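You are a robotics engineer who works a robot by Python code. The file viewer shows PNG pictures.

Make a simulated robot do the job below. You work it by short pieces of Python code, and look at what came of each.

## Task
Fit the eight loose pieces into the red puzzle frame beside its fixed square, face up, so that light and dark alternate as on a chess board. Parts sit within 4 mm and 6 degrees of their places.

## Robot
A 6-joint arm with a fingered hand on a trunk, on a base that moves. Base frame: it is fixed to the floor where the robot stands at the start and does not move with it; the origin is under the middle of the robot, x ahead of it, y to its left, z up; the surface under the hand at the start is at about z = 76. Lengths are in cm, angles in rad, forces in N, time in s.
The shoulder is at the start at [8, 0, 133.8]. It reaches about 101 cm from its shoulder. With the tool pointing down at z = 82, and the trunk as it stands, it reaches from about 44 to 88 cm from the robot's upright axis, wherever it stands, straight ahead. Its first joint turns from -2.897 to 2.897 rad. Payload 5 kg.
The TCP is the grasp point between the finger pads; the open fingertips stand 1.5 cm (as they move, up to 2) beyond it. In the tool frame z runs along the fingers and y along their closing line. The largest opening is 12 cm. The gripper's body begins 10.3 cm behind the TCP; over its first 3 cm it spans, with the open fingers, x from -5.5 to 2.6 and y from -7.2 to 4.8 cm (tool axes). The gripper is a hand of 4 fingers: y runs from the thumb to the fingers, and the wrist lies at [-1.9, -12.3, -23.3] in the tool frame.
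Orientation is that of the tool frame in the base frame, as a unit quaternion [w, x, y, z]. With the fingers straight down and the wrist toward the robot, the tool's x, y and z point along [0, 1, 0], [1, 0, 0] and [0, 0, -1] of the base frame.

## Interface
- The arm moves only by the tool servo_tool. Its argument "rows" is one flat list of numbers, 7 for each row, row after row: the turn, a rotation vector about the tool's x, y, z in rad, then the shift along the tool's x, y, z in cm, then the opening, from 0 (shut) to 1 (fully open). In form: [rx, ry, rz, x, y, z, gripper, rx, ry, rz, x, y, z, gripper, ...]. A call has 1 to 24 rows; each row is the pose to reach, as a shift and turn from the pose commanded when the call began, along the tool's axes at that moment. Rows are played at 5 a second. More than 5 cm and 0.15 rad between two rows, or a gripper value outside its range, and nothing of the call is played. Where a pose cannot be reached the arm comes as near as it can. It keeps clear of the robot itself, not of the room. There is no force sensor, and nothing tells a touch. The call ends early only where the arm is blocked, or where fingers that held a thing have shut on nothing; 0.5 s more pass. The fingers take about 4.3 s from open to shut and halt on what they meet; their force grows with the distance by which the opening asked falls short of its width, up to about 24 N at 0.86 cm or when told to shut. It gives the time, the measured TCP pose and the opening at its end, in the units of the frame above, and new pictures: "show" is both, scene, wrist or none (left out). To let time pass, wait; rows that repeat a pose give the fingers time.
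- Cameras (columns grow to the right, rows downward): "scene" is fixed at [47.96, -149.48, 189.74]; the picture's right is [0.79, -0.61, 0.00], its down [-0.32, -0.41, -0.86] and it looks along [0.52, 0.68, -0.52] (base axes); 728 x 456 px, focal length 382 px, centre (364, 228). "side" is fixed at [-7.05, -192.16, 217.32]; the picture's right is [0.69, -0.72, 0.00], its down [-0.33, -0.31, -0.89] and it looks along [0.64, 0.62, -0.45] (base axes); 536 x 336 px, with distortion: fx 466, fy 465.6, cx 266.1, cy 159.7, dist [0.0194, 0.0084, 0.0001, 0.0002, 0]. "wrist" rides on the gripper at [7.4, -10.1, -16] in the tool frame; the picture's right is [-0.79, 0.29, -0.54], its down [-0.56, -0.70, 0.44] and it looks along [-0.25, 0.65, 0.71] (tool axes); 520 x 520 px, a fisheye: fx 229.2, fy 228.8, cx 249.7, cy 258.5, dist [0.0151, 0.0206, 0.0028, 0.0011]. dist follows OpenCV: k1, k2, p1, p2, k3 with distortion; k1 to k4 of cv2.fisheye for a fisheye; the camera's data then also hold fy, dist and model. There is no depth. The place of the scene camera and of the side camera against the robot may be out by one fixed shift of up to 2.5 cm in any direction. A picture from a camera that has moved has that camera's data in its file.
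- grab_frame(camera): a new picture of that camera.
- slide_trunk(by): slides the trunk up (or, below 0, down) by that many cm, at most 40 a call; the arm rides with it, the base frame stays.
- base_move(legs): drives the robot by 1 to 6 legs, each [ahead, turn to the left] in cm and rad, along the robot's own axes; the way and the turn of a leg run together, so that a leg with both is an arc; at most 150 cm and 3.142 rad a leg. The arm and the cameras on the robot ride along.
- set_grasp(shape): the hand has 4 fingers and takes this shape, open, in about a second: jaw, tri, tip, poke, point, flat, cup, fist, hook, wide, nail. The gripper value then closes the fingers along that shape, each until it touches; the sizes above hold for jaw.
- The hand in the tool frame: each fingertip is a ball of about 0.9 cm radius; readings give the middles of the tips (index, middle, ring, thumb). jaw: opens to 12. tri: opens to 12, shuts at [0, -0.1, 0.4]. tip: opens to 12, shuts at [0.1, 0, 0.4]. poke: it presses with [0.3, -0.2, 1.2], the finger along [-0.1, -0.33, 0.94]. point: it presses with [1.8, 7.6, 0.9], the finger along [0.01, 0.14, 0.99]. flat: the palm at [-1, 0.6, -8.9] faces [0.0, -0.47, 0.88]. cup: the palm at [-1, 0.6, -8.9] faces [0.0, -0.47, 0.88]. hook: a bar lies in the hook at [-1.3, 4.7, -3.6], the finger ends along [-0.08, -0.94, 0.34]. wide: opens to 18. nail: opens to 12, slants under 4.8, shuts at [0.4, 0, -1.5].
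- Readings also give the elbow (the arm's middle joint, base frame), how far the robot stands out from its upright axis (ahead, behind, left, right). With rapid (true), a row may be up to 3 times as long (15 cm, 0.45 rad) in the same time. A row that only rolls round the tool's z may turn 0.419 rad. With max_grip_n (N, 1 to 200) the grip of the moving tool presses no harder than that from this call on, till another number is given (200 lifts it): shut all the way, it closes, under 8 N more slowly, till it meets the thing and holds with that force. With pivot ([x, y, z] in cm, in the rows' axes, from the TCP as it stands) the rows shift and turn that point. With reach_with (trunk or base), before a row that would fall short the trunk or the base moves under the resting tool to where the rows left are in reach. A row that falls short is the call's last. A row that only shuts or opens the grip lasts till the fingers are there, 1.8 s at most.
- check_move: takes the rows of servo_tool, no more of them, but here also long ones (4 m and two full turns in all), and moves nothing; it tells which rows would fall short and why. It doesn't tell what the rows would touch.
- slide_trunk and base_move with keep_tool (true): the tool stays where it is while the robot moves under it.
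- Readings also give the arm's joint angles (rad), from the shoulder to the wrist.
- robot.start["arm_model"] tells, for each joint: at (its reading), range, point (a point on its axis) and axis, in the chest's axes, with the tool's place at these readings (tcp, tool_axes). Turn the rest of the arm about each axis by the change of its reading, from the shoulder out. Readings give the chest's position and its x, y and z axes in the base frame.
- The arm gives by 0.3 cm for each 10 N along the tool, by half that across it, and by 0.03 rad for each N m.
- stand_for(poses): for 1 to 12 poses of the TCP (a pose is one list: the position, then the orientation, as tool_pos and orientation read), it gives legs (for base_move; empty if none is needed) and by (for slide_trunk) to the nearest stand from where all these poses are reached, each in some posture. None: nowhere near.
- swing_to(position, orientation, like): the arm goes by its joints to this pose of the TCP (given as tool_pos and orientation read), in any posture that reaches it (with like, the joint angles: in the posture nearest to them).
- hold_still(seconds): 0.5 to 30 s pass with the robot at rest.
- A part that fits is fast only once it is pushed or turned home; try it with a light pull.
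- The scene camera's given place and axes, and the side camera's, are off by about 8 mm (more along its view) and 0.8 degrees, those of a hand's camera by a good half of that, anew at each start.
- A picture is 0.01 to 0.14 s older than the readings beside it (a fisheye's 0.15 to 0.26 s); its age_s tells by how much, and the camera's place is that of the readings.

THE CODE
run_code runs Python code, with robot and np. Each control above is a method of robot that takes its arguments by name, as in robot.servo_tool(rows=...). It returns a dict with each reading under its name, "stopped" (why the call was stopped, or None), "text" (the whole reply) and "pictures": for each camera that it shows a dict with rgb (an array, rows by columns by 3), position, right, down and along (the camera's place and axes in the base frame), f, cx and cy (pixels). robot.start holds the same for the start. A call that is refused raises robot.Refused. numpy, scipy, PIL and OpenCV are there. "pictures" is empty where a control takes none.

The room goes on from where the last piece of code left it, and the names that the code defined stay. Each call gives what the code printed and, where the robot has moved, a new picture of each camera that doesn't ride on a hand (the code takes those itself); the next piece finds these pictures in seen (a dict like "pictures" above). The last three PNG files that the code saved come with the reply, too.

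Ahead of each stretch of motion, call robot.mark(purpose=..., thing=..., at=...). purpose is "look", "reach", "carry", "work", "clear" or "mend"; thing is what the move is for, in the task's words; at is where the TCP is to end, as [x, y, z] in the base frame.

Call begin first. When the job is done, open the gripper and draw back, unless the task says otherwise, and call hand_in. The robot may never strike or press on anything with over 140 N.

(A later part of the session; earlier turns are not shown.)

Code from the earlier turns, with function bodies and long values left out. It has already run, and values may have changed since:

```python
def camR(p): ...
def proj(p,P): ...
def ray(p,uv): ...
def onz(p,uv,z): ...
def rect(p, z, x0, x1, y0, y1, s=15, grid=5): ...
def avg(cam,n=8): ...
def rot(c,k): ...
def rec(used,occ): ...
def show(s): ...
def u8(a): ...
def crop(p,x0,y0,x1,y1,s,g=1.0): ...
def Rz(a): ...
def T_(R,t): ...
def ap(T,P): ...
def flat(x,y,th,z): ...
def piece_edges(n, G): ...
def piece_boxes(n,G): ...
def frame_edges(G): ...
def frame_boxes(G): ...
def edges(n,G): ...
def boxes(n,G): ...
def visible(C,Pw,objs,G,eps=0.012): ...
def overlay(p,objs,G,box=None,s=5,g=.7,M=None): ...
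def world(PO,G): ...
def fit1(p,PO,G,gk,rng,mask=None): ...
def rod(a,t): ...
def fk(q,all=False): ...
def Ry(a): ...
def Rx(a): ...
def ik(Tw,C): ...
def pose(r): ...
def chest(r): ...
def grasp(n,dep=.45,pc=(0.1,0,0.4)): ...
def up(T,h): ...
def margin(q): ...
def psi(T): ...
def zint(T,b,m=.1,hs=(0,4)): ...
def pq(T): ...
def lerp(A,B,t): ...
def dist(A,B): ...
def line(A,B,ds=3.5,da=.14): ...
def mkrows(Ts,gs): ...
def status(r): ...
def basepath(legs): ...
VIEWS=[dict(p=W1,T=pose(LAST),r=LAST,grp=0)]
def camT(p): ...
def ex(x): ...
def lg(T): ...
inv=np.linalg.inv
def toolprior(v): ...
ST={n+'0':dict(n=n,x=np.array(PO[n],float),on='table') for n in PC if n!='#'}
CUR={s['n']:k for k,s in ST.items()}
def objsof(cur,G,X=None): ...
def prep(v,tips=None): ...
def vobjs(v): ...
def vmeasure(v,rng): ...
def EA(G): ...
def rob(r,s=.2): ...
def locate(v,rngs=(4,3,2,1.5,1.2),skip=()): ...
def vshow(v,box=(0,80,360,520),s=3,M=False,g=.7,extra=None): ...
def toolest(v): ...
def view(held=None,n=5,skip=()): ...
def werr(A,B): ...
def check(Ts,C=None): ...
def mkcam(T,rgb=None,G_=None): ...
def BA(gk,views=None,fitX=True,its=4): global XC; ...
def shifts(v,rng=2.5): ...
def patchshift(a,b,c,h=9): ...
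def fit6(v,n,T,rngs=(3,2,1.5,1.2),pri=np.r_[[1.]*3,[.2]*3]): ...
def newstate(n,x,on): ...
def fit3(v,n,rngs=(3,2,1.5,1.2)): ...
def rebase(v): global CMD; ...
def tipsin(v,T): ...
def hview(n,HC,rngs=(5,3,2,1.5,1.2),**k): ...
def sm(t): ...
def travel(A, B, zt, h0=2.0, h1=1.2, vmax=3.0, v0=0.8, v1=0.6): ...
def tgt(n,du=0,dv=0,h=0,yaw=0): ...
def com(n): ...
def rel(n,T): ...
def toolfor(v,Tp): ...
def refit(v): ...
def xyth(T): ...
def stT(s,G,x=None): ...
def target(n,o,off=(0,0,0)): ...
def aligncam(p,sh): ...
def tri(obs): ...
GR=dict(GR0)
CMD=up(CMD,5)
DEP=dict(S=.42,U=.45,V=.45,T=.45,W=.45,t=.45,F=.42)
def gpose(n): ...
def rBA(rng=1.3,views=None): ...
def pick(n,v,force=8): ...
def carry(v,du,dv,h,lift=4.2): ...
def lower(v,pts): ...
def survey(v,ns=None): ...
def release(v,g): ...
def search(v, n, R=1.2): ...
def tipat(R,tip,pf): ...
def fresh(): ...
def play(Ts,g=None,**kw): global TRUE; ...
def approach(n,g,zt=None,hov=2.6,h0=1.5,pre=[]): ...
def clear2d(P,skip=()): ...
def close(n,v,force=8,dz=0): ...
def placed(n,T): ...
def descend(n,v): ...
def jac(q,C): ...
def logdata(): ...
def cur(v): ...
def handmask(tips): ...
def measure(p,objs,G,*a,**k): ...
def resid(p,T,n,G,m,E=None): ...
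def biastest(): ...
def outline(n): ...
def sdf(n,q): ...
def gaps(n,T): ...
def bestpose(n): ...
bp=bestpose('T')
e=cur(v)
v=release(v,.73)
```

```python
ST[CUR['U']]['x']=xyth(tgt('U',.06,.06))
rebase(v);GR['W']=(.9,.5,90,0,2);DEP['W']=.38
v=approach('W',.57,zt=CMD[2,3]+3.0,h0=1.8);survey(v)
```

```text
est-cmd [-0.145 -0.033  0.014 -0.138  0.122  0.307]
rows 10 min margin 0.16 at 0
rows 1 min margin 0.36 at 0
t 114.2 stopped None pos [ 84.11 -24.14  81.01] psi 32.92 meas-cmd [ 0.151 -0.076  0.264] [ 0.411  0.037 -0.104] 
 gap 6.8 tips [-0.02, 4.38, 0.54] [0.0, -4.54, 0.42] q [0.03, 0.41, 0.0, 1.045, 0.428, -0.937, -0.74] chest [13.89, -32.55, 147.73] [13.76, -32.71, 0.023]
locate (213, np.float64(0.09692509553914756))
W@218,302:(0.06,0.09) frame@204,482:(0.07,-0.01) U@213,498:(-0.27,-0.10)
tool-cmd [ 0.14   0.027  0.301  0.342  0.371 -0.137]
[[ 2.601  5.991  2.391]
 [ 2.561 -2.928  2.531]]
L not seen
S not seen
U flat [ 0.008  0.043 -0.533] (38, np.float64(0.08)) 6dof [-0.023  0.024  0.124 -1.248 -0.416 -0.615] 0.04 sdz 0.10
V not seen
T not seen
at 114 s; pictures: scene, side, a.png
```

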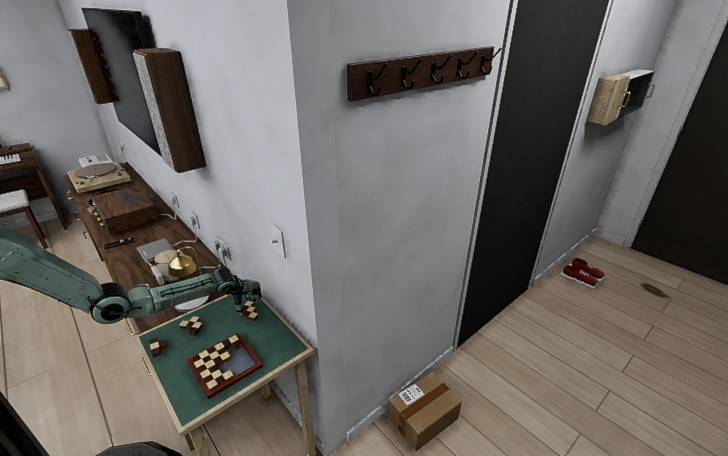

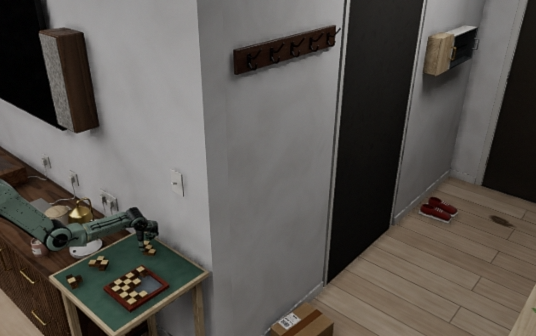

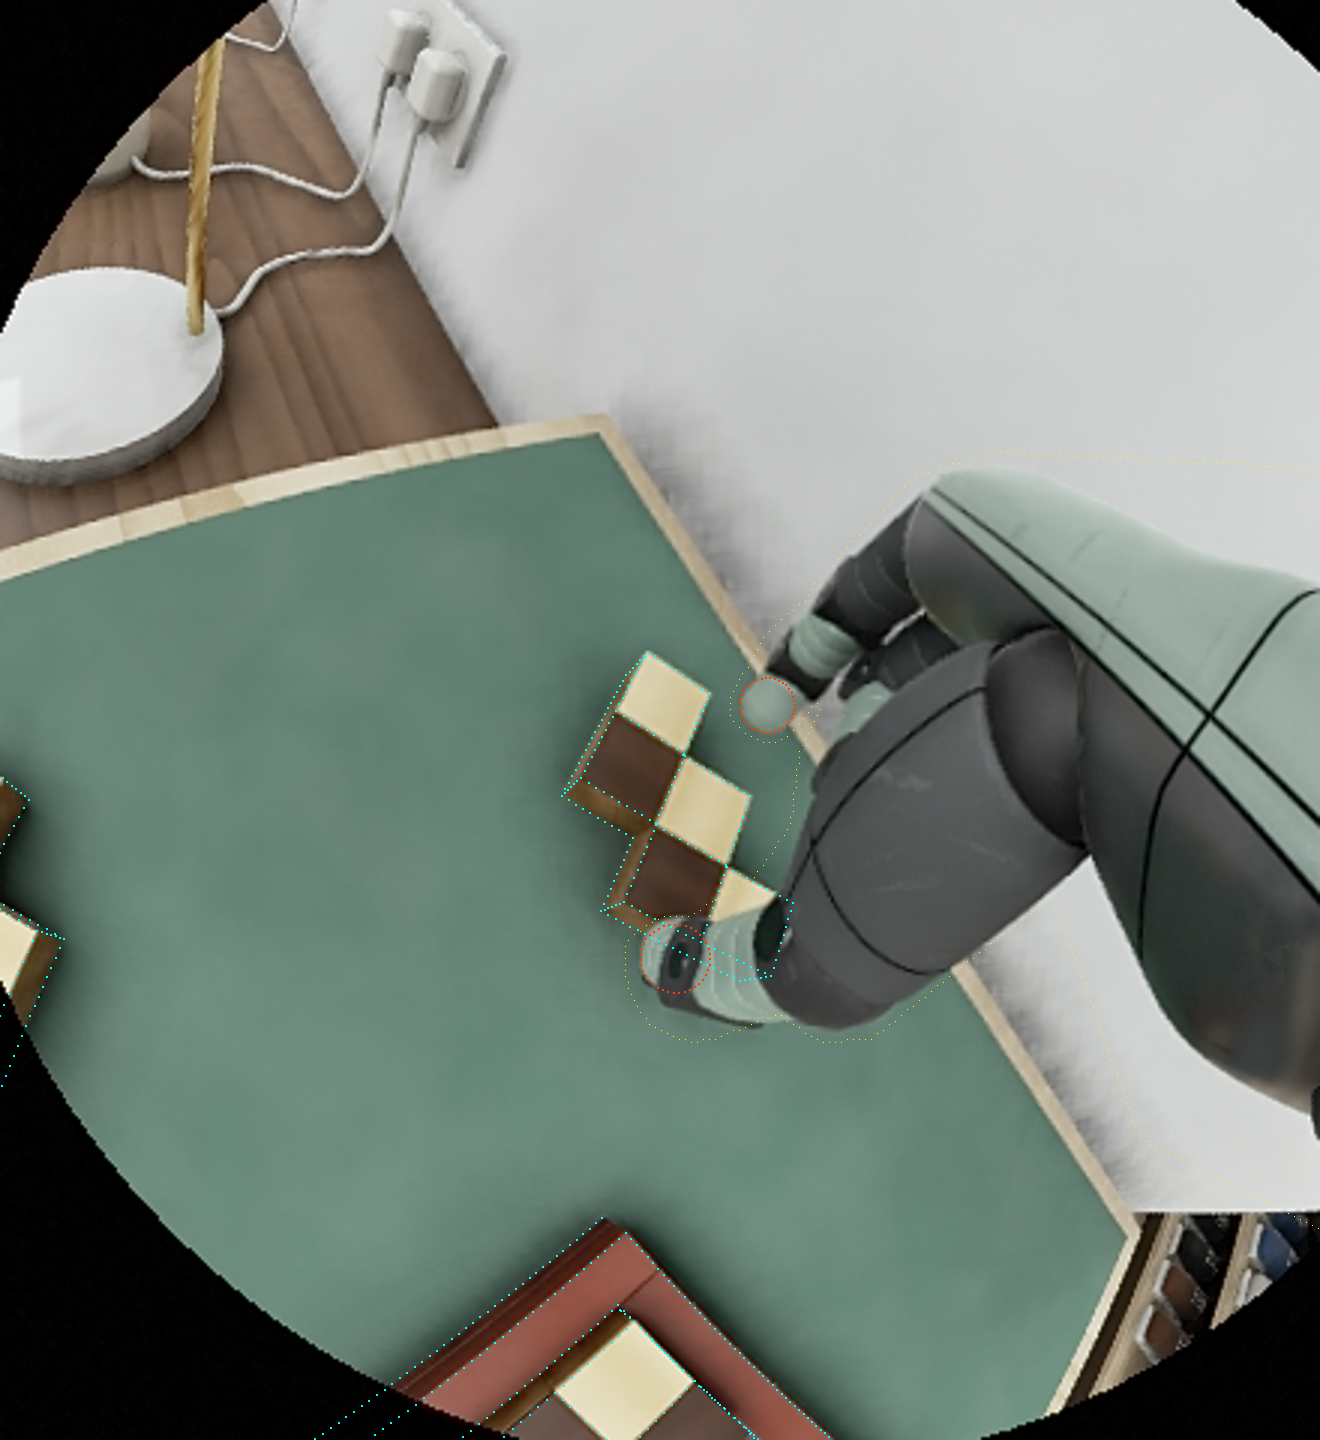

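```python
v,ok=descend('W',v)
if ok: v=close('W',v)
```

```text
est-cmd [ 0.14   0.027  0.301  0.342  0.371 -0.137]
t 115.2 stopped None pos [ 83.95 -24.35  77.96] psi 32.87 meas-cmd [-0.009 -0.286 -0.186] [-0.227 -0.659 -0.159] 
 gap 6.8 tips [-0.02, 4.38, 0.54] [0.0, -4.54, 0.42] q [0.028, 0.421, 0.0, 0.939, 0.456, -0.838, -0.796] chest [13.87, -32.53, 147.73] [13.77, -32.71, 0.023]
locate (72, np.float64(0.0966937420763373))
W@227,292:(0.10,0.65) frame@216,485:(0.03,0.04) U@228,499:(-0.13,-0.18)
tool-goal [ 0.013 -0.094  0.017  0.034 -0.467 -0.121]
[[ 2.638  5.824 -0.451]
 [ 2.599 -3.097 -0.395]]
bias [-0.018 -0.045 -0.054 -0.147 -0.591 -0.187] (129, np.float64(0.08319231105383199))
t 116.7 stopped None pos [ 83.97 -24.36  77.95] psi 32.87 meas-cmd [ 0.011 -0.296 -0.196] [-0.127 -0.714 -0.159] 
 gap 4.93 tips [-0.04, 3.27, 0.49] [0.0, -3.75, 0.28] q [0.028, 0.421, 0.0, 0.937, 0.456, -0.836, -0.798] chest [13.86, -32.53, 147.73] [13.77, -32.71, 0.023]
locate (70, np.float64(0.08969662943527862))
held W 119 0.12 sd [0.021 0.027 0.055] [0.344 0.316 0.198] 
 slip [-0.082 -0.059  0.203 -0.257 -0.601 -0.141] tilt [0.502 0.534]
moved [-0.121 -0.078  0.01  -0.131 -0.721 -0.141]
[[ 2.633  4.816 -0.669]
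 [ 2.597 -2.204 -0.464]]
at 117 s; pictures: scene, side, a.png, b.png
```

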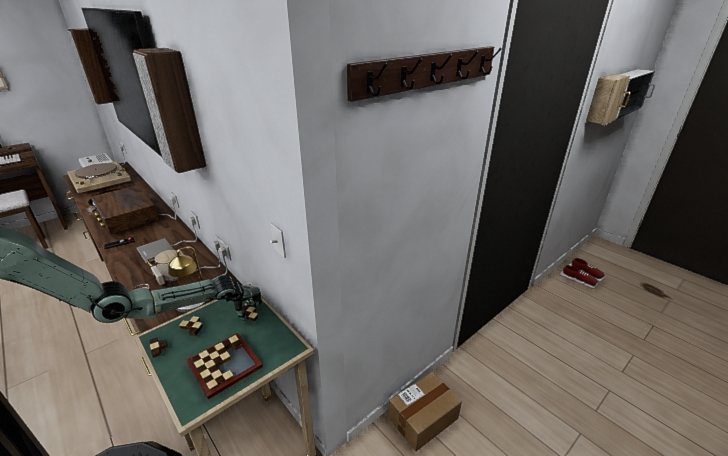

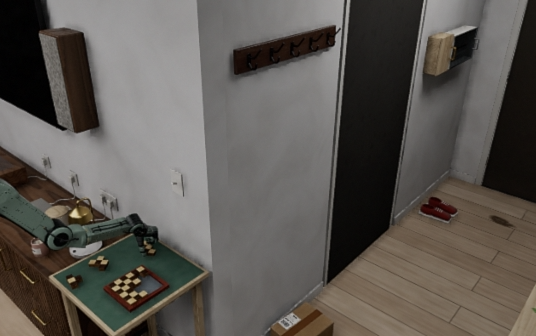

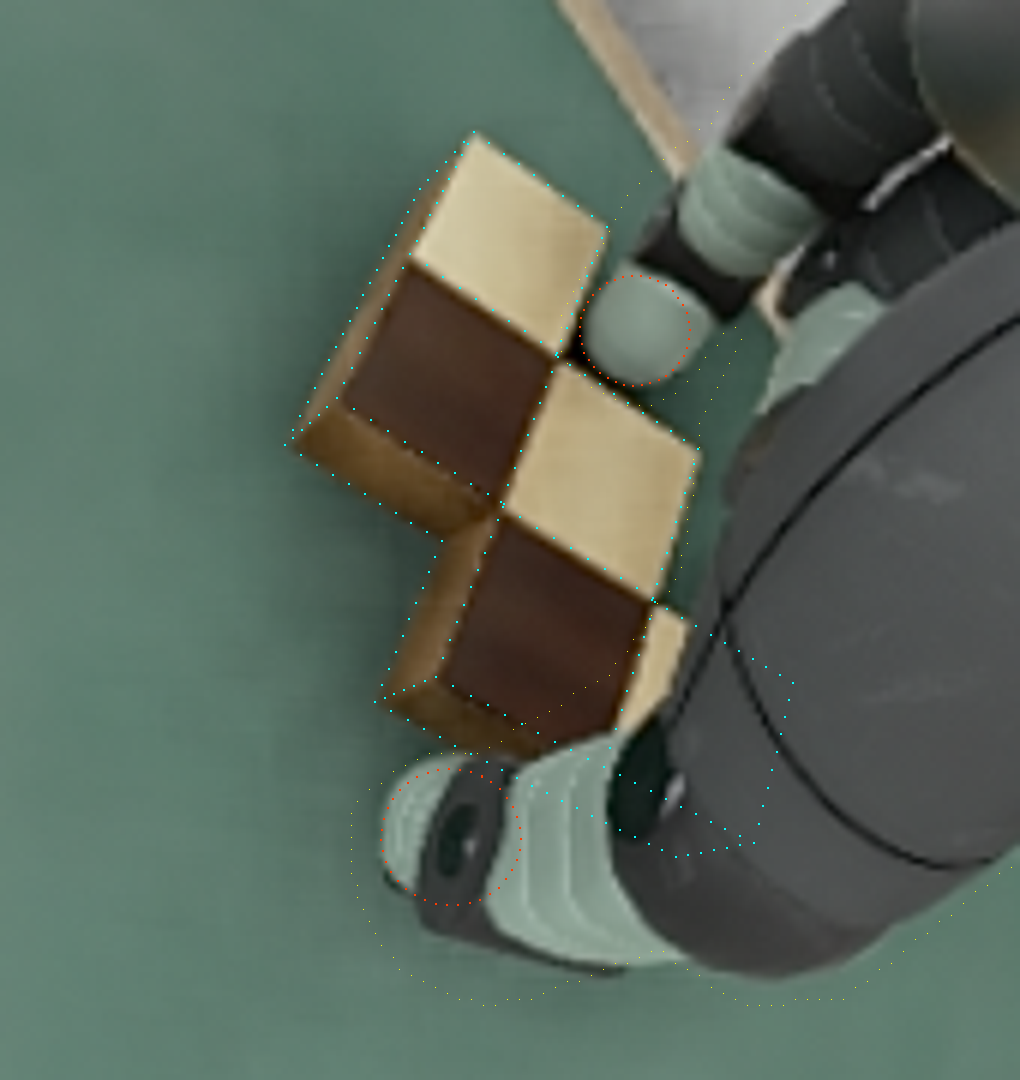

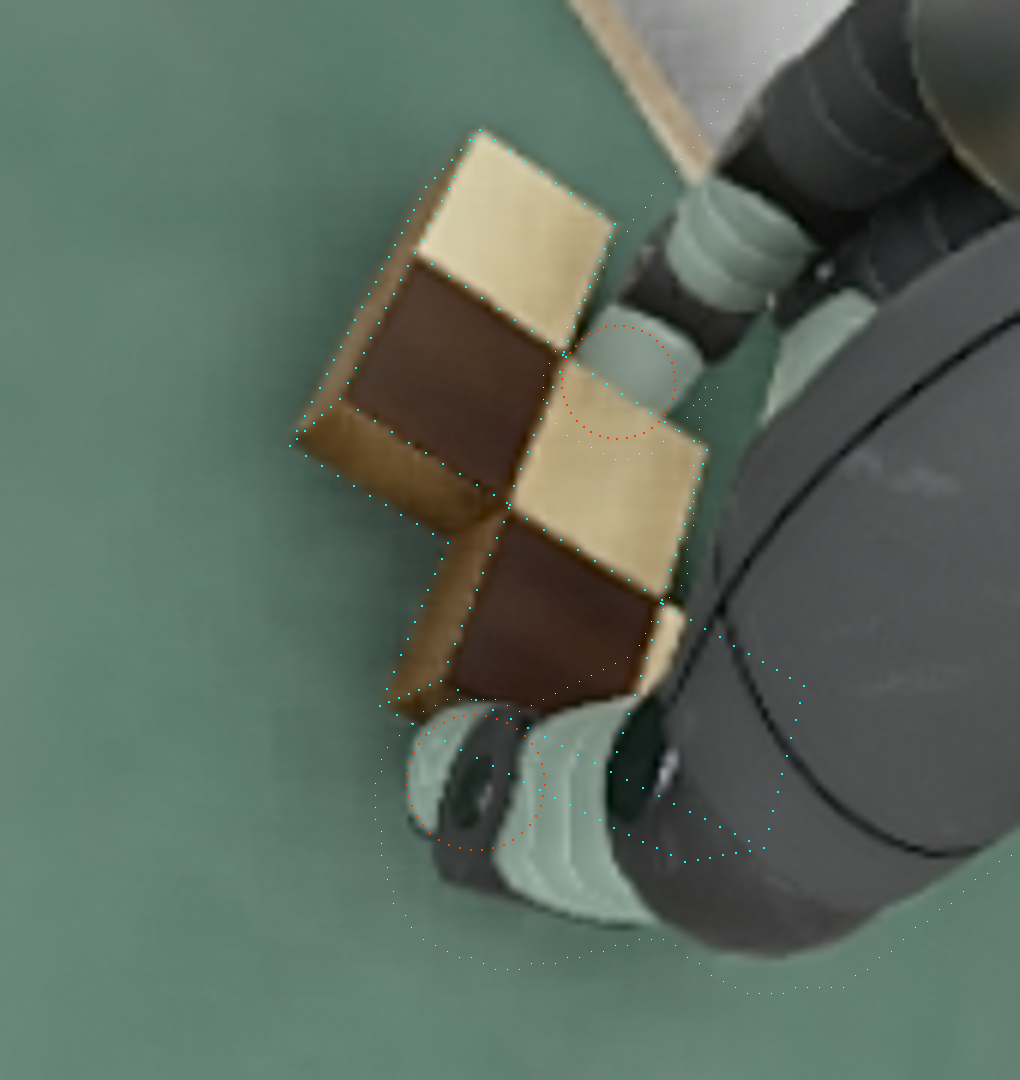

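```python
v=carry(v,-.02,.3,2.5)
```

```text
est-cmd [-0.027 -0.114 -0.174  0.16  -0.587 -0.121]
rows 14 min margin 0.23 at 12
t 119.9 stopped None pos [ 67.82 -48.54  81.28] psi 92.75 meas-cmd [ 0.094 -0.098  0.045] [-0.151 -0.092  0.242] 
 gap 4.8 tips [-0.04, 3.27, 0.49] [0.0, -3.75, 0.28] q [0.555, 0.51, 0.0, 0.897, 0.538, -1.765, -2.135] chest [13.91, -32.56, 147.73] [13.77, -32.71, 0.023]
locate (654, np.float64(0.10066023498353877))
held W 118 0.11 sd [0.02  0.025 0.055] [0.412 0.274 0.185] 
 slip [-0.005 -0.004 -0.049 -0.235 -0.459 -0.085] tilt [ 0.637 -0.366]
rel [-0.062  0.451  2.819  0.637 -0.365  0.102] tool-cmd [ 0.142  0.063  0.363 -0.101 -0.194  0.187]
F@267,167:(-0.08,-0.09) t@205,128:(0.09,0.00) frame@172,299:(0.05,0.13) L@165,297:(0.07,-0.26) S@183,252:(0.08,-0.16) U@258,231:(0.07,0.16) V@213,208:(-0.02,0.00) T@223,234:(-0.04,-0.03) #@204,195:(-0.15,0.09) W@228,291:(0.02,-0.06)
[[ 2.627  4.826 -0.618]
 [ 2.602 -2.195 -0.445]]
at 120 s; pictures: scene, side, a.png, b.png
```

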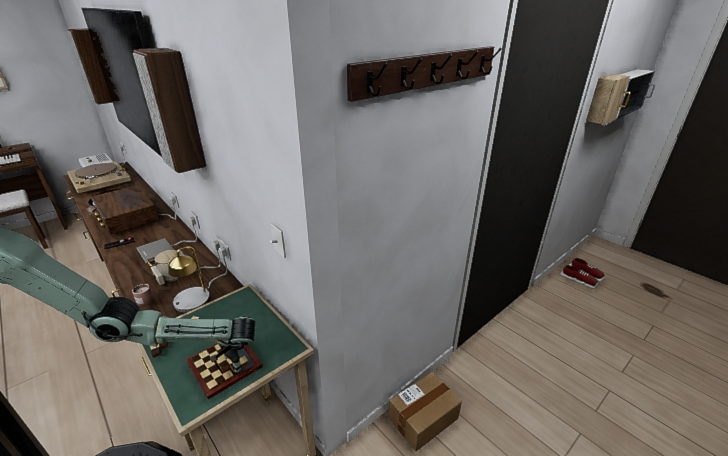

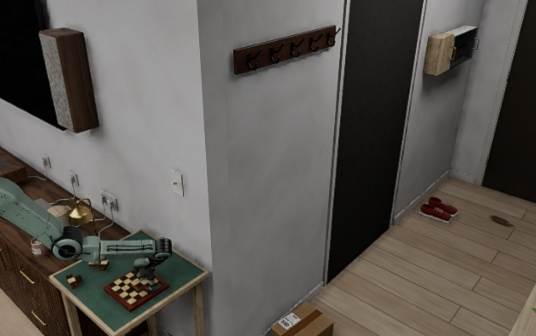

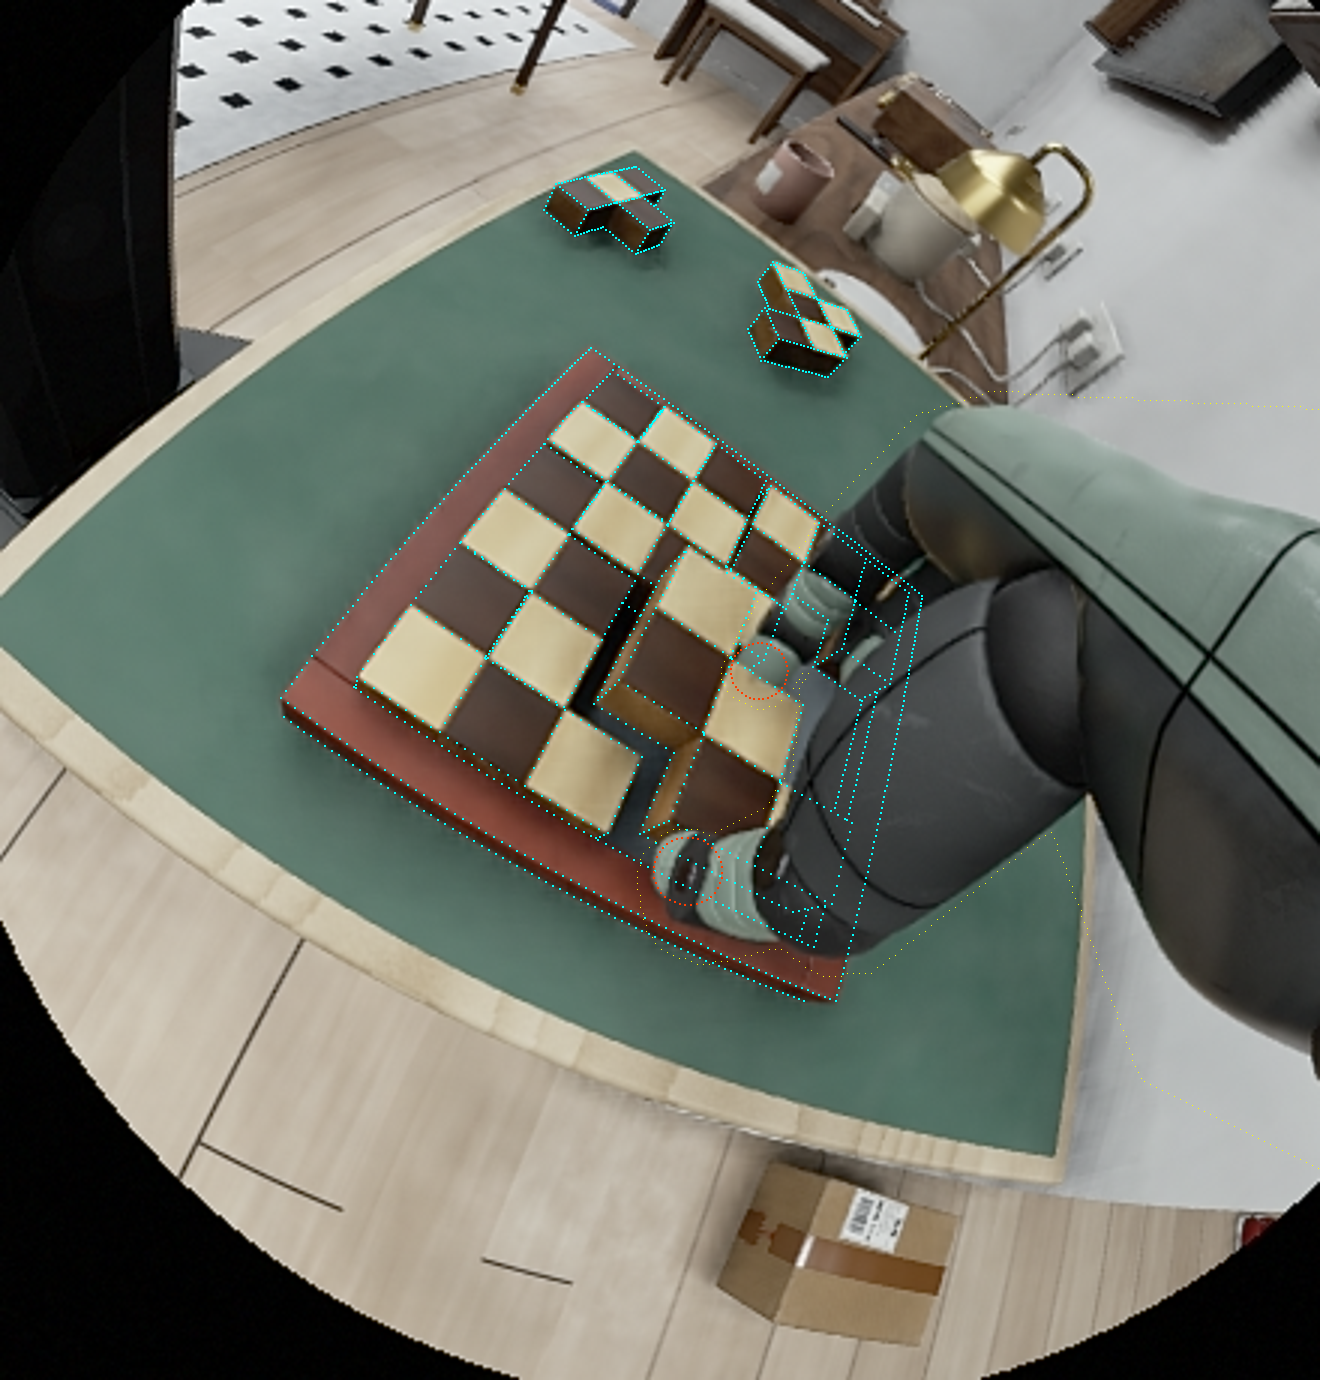

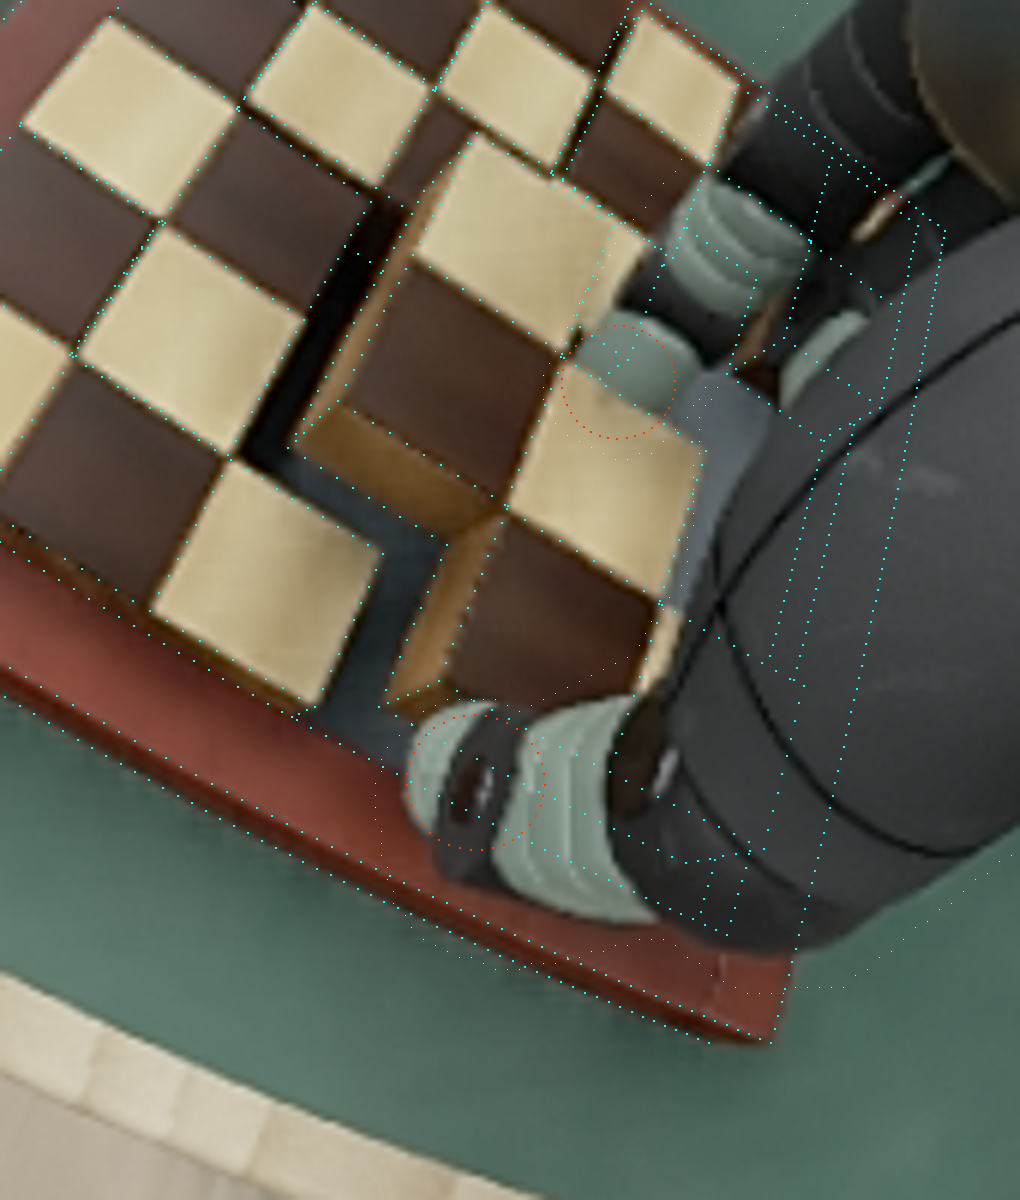

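```python
v=lower(v,[(0,.32,2.35),(0,.27,2.08)]);g_=gaps('W',v['C']@v['HC']);print(g_)
if min(g_.values())>.03:
    v=lower(v,[(-.02,.22,1.7),(-.03,.18,1.2),(-.03,.12,.8)]);print(gaps('W',v['C']@v['HC']))
```

```text
est-cmd [ 0.142  0.063  0.363 -0.101 -0.194  0.187]
t 120.7 stopped None pos [ 67.62 -48.53  80.63] psi 92.63 meas-cmd [-0.078 -0.075 -0.221] [-0.291  0.254  0.044] 
 gap 4.8 tips [-0.04, 3.27, 0.49] [0.0, -3.75, 0.28] q [0.555, 0.531, 0.0, 0.834, 0.531, -1.742, -2.147] chest [13.91, -32.52, 147.68] [13.76, -32.71, 0.023]
locate (663, np.float64(0.09985561041721319))
held W 113 0.12 sd [0.021 0.026 0.053] [0.364 0.283 0.185] 
 slip [-0.013 -0.021  0.048 -0.373 -0.11  -0.114] tilt [-0.326 -0.536]
rel [ 0.116  0.248  1.835 -0.326 -0.536 -0.009] tool-cmd [-0.003 -0.081 -0.283 -0.178  0.412  0.107]
F@271,165:(-0.11,-0.09) t@208,126:(0.04,-0.01) frame@176,295:(0.19,0.23) L@170,293:(0.09,-0.27) S@188,247:(0.07,-0.20) U@262,229:(0.08,0.17) V@218,204:(-0.01,-0.02) T@229,230:(-0.02,-0.06) #@207,190:(-0.12,0.09) W@228,292:(-0.00,-0.03)
{'L': 0.069, 'S': 0.39, 'T': 0.297, 'frame': -0.018}
at 121 s; pictures: scene, side, a.png
```

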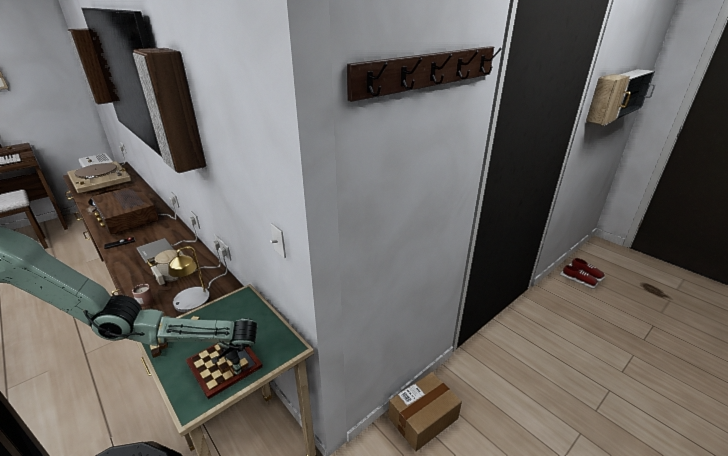

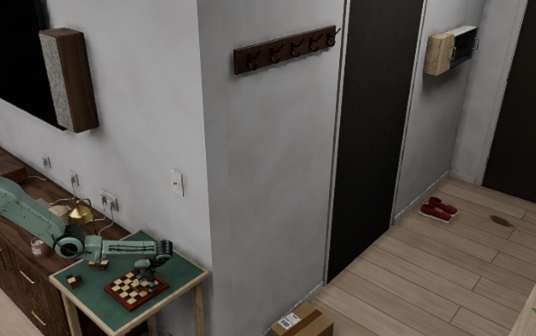

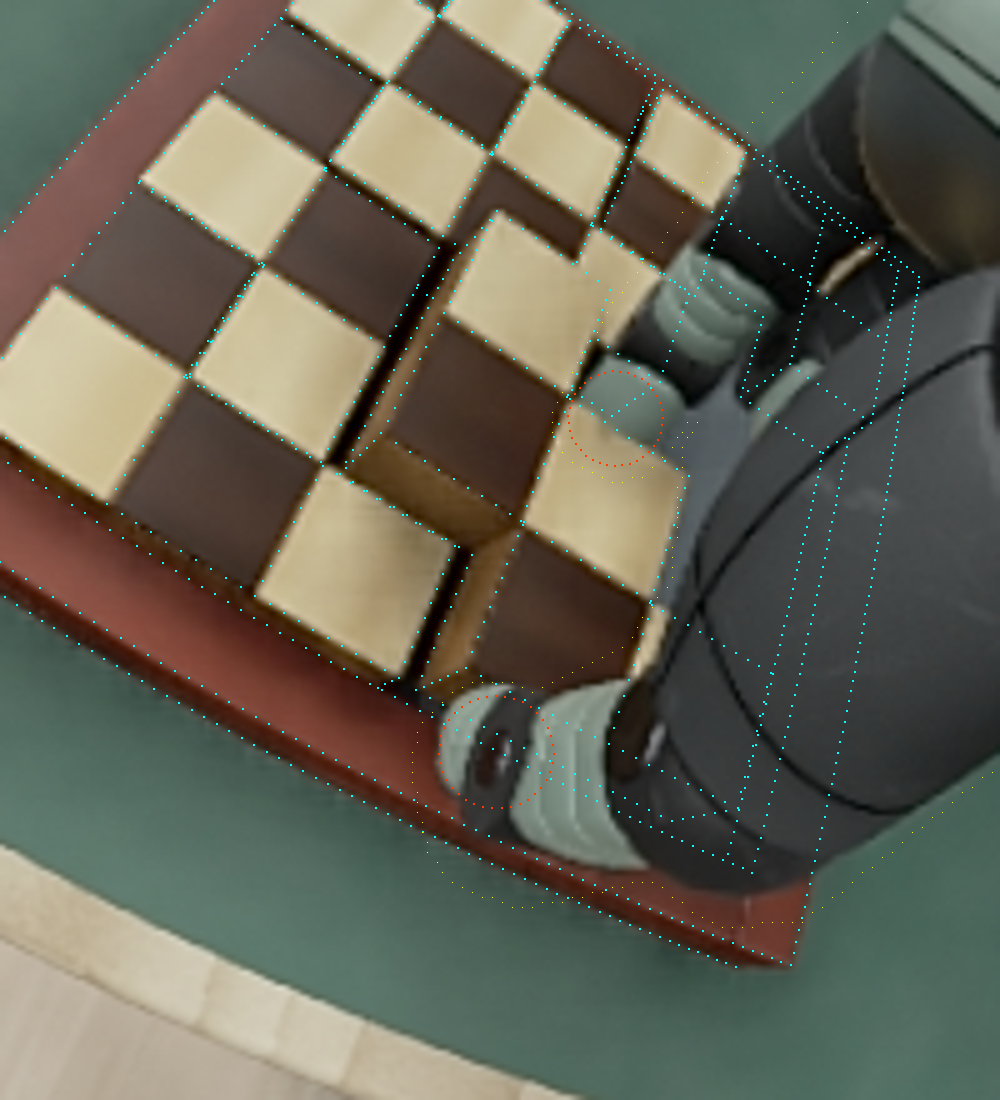

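```python
v=lower(v,[(-.05,.2,1.5),(-.05,.16,1.1),(-.04,.08,.76)]);print(gaps('W',v['C']@v['HC']))
e=cur(v)
if e[2]<.9 and abs(e[3])<1.6 and abs(e[4])<1.6:
    fresh();v=lower(v,[(.09,-.15,.69)]);print(gaps('W',v['C']@v['HC']))
```

```text
est-cmd [-0.003 -0.081 -0.283 -0.178  0.412  0.107]
t 121.5 stopped None pos [ 67.43 -48.44  79.48] psi 92.63 meas-cmd [-0.087 -0.045 -0.01 ] [-0.086 -0.071 -0.078] 
 gap 4.8 tips [-0.04, 3.27, 0.49] [0.0, -3.75, 0.28] q [0.56, 0.539, 0.0, 0.784, 0.534, -1.709, -2.176] chest [13.94, -32.55, 147.68] [13.77, -32.71, 0.023]
locate (647, np.float64(0.09588652709683175))
held W 72 0.09 sd [0.034 0.039 0.082] [0.462 0.503 0.298] 
 slip [-0.002  0.014  0.041 -0.479  0.626 -0.037] tilt [-0.638 -0.633]
rel [-0.024 -0.054  0.883 -0.639 -0.632 -0.056] tool-cmd [-0.123 -0.024  0.127 -0.181 -0.016 -0.02 ]
F@274,162:(-0.08,-0.11) t@210,123:(0.07,-0.01) frame@180,295:(0.07,0.15) L@174,291:(0.07,-0.29) S@193,244:(0.09,-0.15) U@267,225:(0.05,0.14) V@223,202:(0.01,0.01) T@235,228:(-0.03,-0.05) #@212,188:(-0.27,-0.01) W@234,286:(-0.04,-0.02)
{'L': 0.065, 'S': 0.087, 'T': 0.158, 'frame': 0.116}
est-cmd [-0.123 -0.024  0.127 -0.181 -0.016 -0.02 ]
t 122.0 stopped None pos [ 67.38 -48.45  79.49] psi 92.52 meas-cmd [0.084 0.096 0.07 ] [ 0.028 -0.232 -0.237] 
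 gap 4.81 tips [-0.04, 3.27, 0.49] [0.0, -3.57, 0.31] q [0.567, 0.538, 0.0, 0.782, 0.546, -1.707, -2.189] chest [13.87, -32.52, 147.69] [13.77, -32.71, 0.023]
locate (651, np.float64(0.10329445237406144))
held W 57 0.17 sd [0.028 0.053 0.102] [0.525 0.596 0.279] 
 slip [-0.32   0.076 -0.127  0.462 -5.539 -3.734] tilt [5.276 0.11 ]
rel [ 0.064 -0.112  0.803  5.285 -0.065 -3.793] tool-cmd [ 0.129  0.096  0.006 -0.308  0.246 -0.045]
F@274,162:(-0.07,-0.12) t@210,122:(0.05,-0.01) frame@183,296:(0.16,0.20) L@169,285:(0.10,-0.27) S@193,241:(0.10,-0.17) U@267,224:(0.03,0.09) V@224,200:(0.01,0.03) T@234,226:(-0.01,-0.05) #@210,185:(-0.33,-0.10) W@233,285:(0.14,0.11)
{'L': -0.119, 'S': 0.107, 'T': 0.019, 'frame': -0.259}
at 122 s; pictures: scene, side, a.png
```

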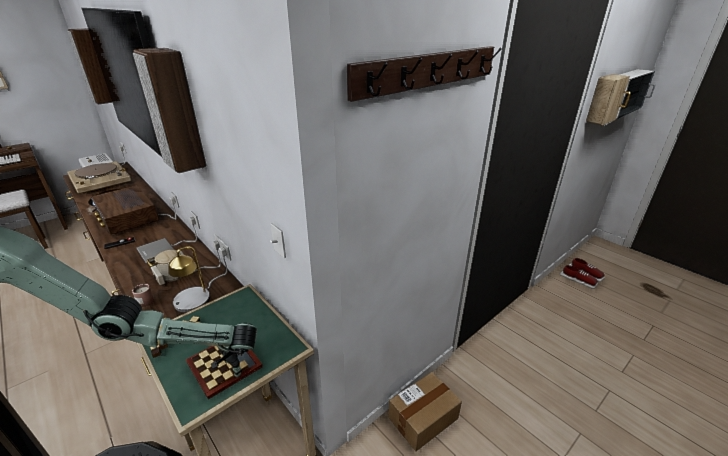

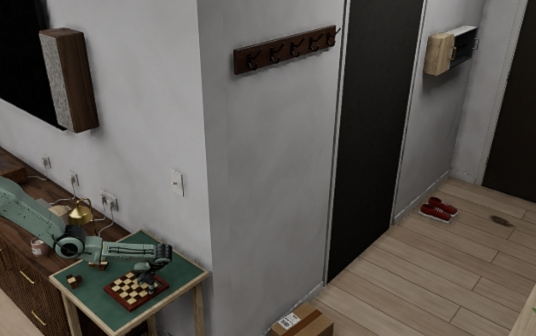

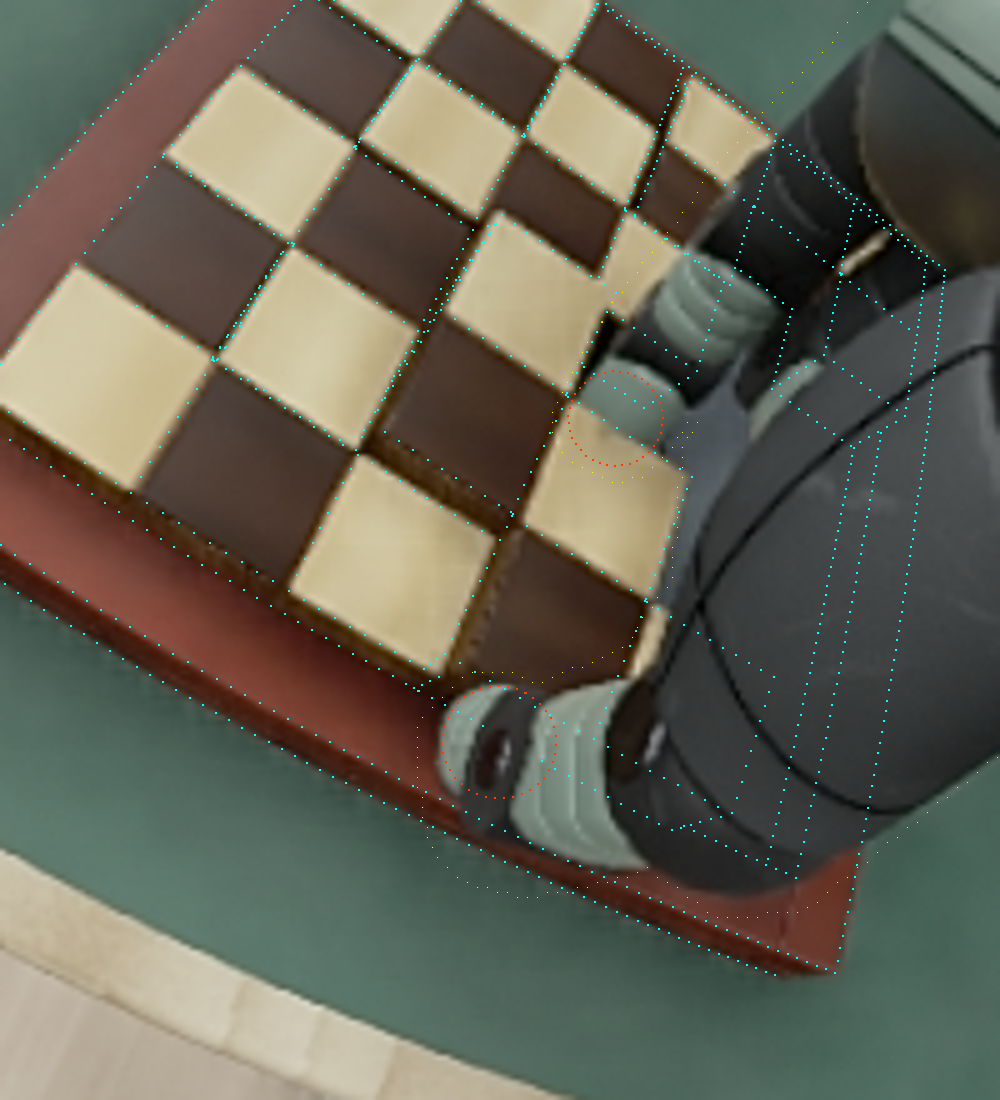

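```python
v['HC']=VIEWS[-2]['HC'].copy();print('prior',cur(v));locate(v,(1.5,1.2))
T,k,e,sd=fit6(v,'W',v['C']@v['HC'],(1.5,1.2),np.r_[[.2]*3,[.02]*3]);v['HC']=inv(v['C'])@T;print(k,e,cur(v),gaps('W',T))
def hview(n,HC,rngs=None,**kw):
    v=view(held=(n,HC),**kw);c=[]
    for rg,pr in[((1.5,1.2),.02),((3,2,1.5,1.2),.05),((5,3,2,1.5,1.2),.1)]:
        try: c.append(fit6(v,n,v['C']@HC,rg,np.r_[[.4]*3,[pr]*3]))
        except Exception as ex_: print('fit',ex_)
    T,k,e,sd=max(c,key=lambda a:a[1]/(a[2]+.1));v['HC']=inv(v['C'])@T
    print('held',n,[(a[1],round(float(a[2]),2)) for a in c],'sd',sd[:3],np.degrees(sd[3:]),'\n slip',werr(T,v['C']@HC));return v,T
vshow(v,(130,200,330,420),5).save('a.png')
```

```text
prior [ 0.004 -0.02   0.694 -0.259 -0.297 -0.045]
69 0.0925297022230277 [ 0.022 -0.026  0.719 -0.074 -0.391 -0.234] {'L': 0.091, 'S': 0.126, 'T': 0.188, 'frame': 0.061}
at 122 s; pictures: a.png
```

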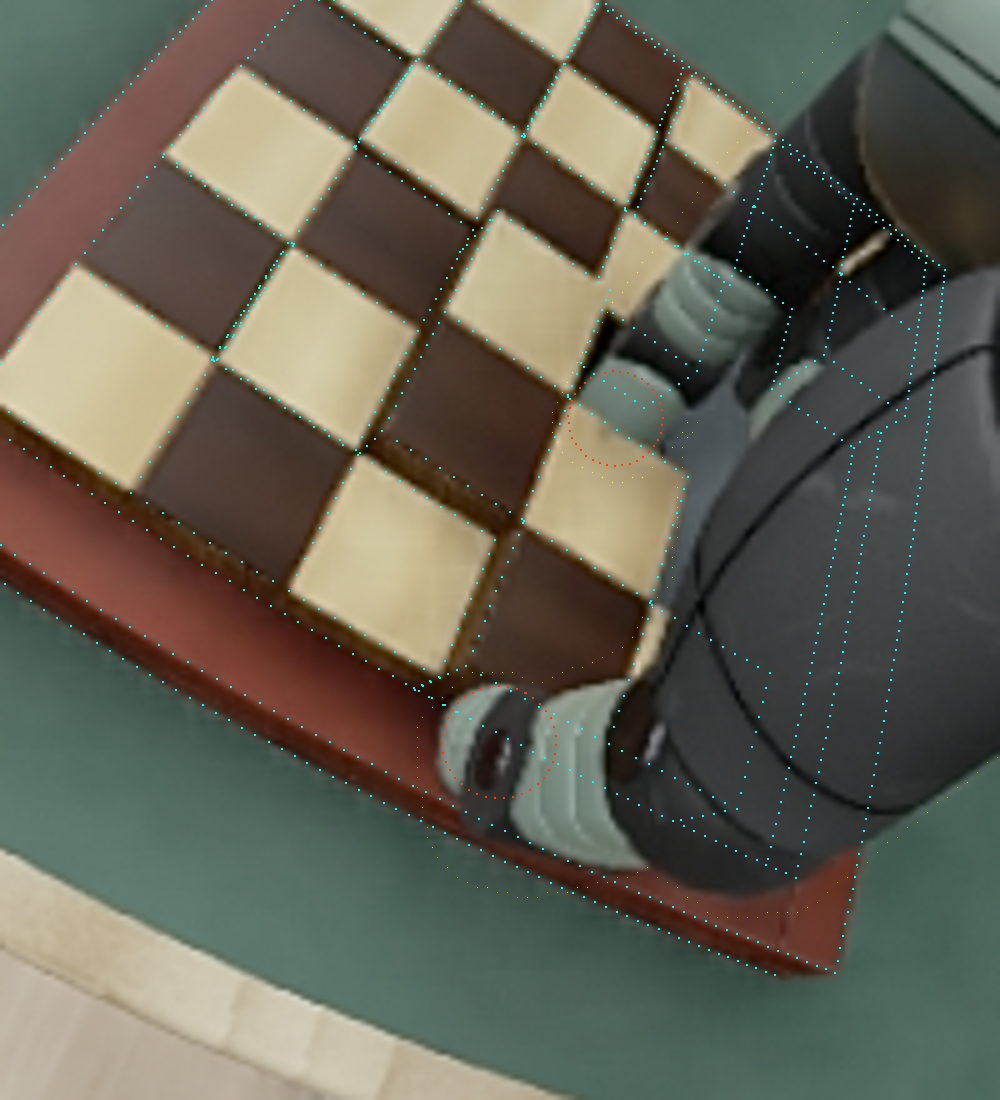

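```python
v=lower(v,[(.08,-.12,.67)])
v=release(v,.50);survey(v)
```

```text
est-cmd [ 0.129  0.095  0.006 -0.308  0.246 -0.044]
t 122.5 stopped None pos [ 67.23 -48.54  79.52] psi 92.53 meas-cmd [-0.106 -0.024  0.147] [-0.046 -0.878 -0.432] 
 gap 4.8 tips [-0.04, 3.27, 0.49] [-0.14, -3.59, 0.29] q [0.571, 0.529, 0.0, 0.796, 0.55, -1.709, -2.194] chest [13.88, -32.49, 147.68] [13.77, -32.71, 0.023]
locate (639, np.float64(0.0978529865217087))
held W [(59, 0.08), (62, 0.08), (66, 0.16)] sd [0.036 0.038 0.081] [0.462 0.513 0.317] 
 slip [ 0.081  0.044 -0.054  0.004  0.108  0.873]
rel [ 0.006 -0.048  0.671  0.232 -0.203  0.622] tool-cmd [ 0.017  0.001  0.064 -0.199 -0.347 -0.251]
F@274,163:(-0.07,-0.12) t@211,122:(0.02,-0.01) frame@182,295:(0.14,0.19) L@175,288:(0.06,-0.29) S@194,242:(0.08,-0.18) U@268,222:(0.04,0.11) V@224,200:(0.02,-0.01) T@233,226:(-0.03,-0.02) #@211,185:(-0.39,-0.14) W@233,283:(-0.11,-0.08)
t 124.2 stopped None pos [ 67.14 -48.72  79.29] psi 92.41 meas-cmd [-0.196 -0.204 -0.083] [ 0.177 -0.642 -0.545] 
 gap 6.31 tips [0.0, 3.86, 0.5] [0.02, -4.35, 0.43] q [0.574, 0.534, 0.0, 0.782, 0.55, -1.705, -2.199] chest [13.91, -32.54, 147.68] [13.76, -32.71, 0.023]
locate (630, np.float64(0.1009085315594867))
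search [ 0.941 -0.1   -0.     0.5  ]
F@275,163:(-0.06,-0.10) t@212,123:(0.05,-0.00) frame@178,286:(0.12,0.21) L@178,287:(0.03,-0.28) S@196,241:(0.08,-0.19) U@270,221:(0.07,0.18) V@226,199:(-0.03,-0.01) T@238,226:(-0.02,-0.04) W@235,288:(-0.07,0.01) #@213,184:(-0.53,-0.27)
[[ 2.37   5.136 -0.075]
 [ 2.273 -3.073 -0.197]]
L flat [ 0.066 -0.042  0.007] (108, np.float64(0.1)) 6dof [ 0.043 -0.038 -0.027  0.132  0.522 -0.015] 0.09 sdz 0.03
S flat [ 0.127 -0.055  0.059] (86, np.float64(0.08)) 6dof [ 0.113 -0.064 -0.036 -0.575 -0.379  0.113] 0.06 sdz 0.06
U flat [ 0.05   0.052 -0.812] (23, np.float64(0.05)) 6dof [ 0.16   0.009  0.049 -0.485 -0.072 -0.884] 0.05 sdz 0.62
V flat [-0.063 -0.067  0.033] (86, np.float64(0.06)) 6dof [-0.114 -0.069 -0.041 -0.369  0.171  0.088] 0.05 sdz 0.05
T flat [-0.081 -0.146  0.156] (96, np.float64(0.07)) 6dof [-0.105 -0.146 -0.025 -0.269  0.092  0.22 ] 0.07 sdz 0.05
W flat [-0.093  0.034  0.697] (59, np.float64(0.06)) 6dof [-0.136  0.052 -0.055 -0.017  0.119  0.758] 0.06 sdz 0.08
at 124 s; pictures: scene, side, a.png
```

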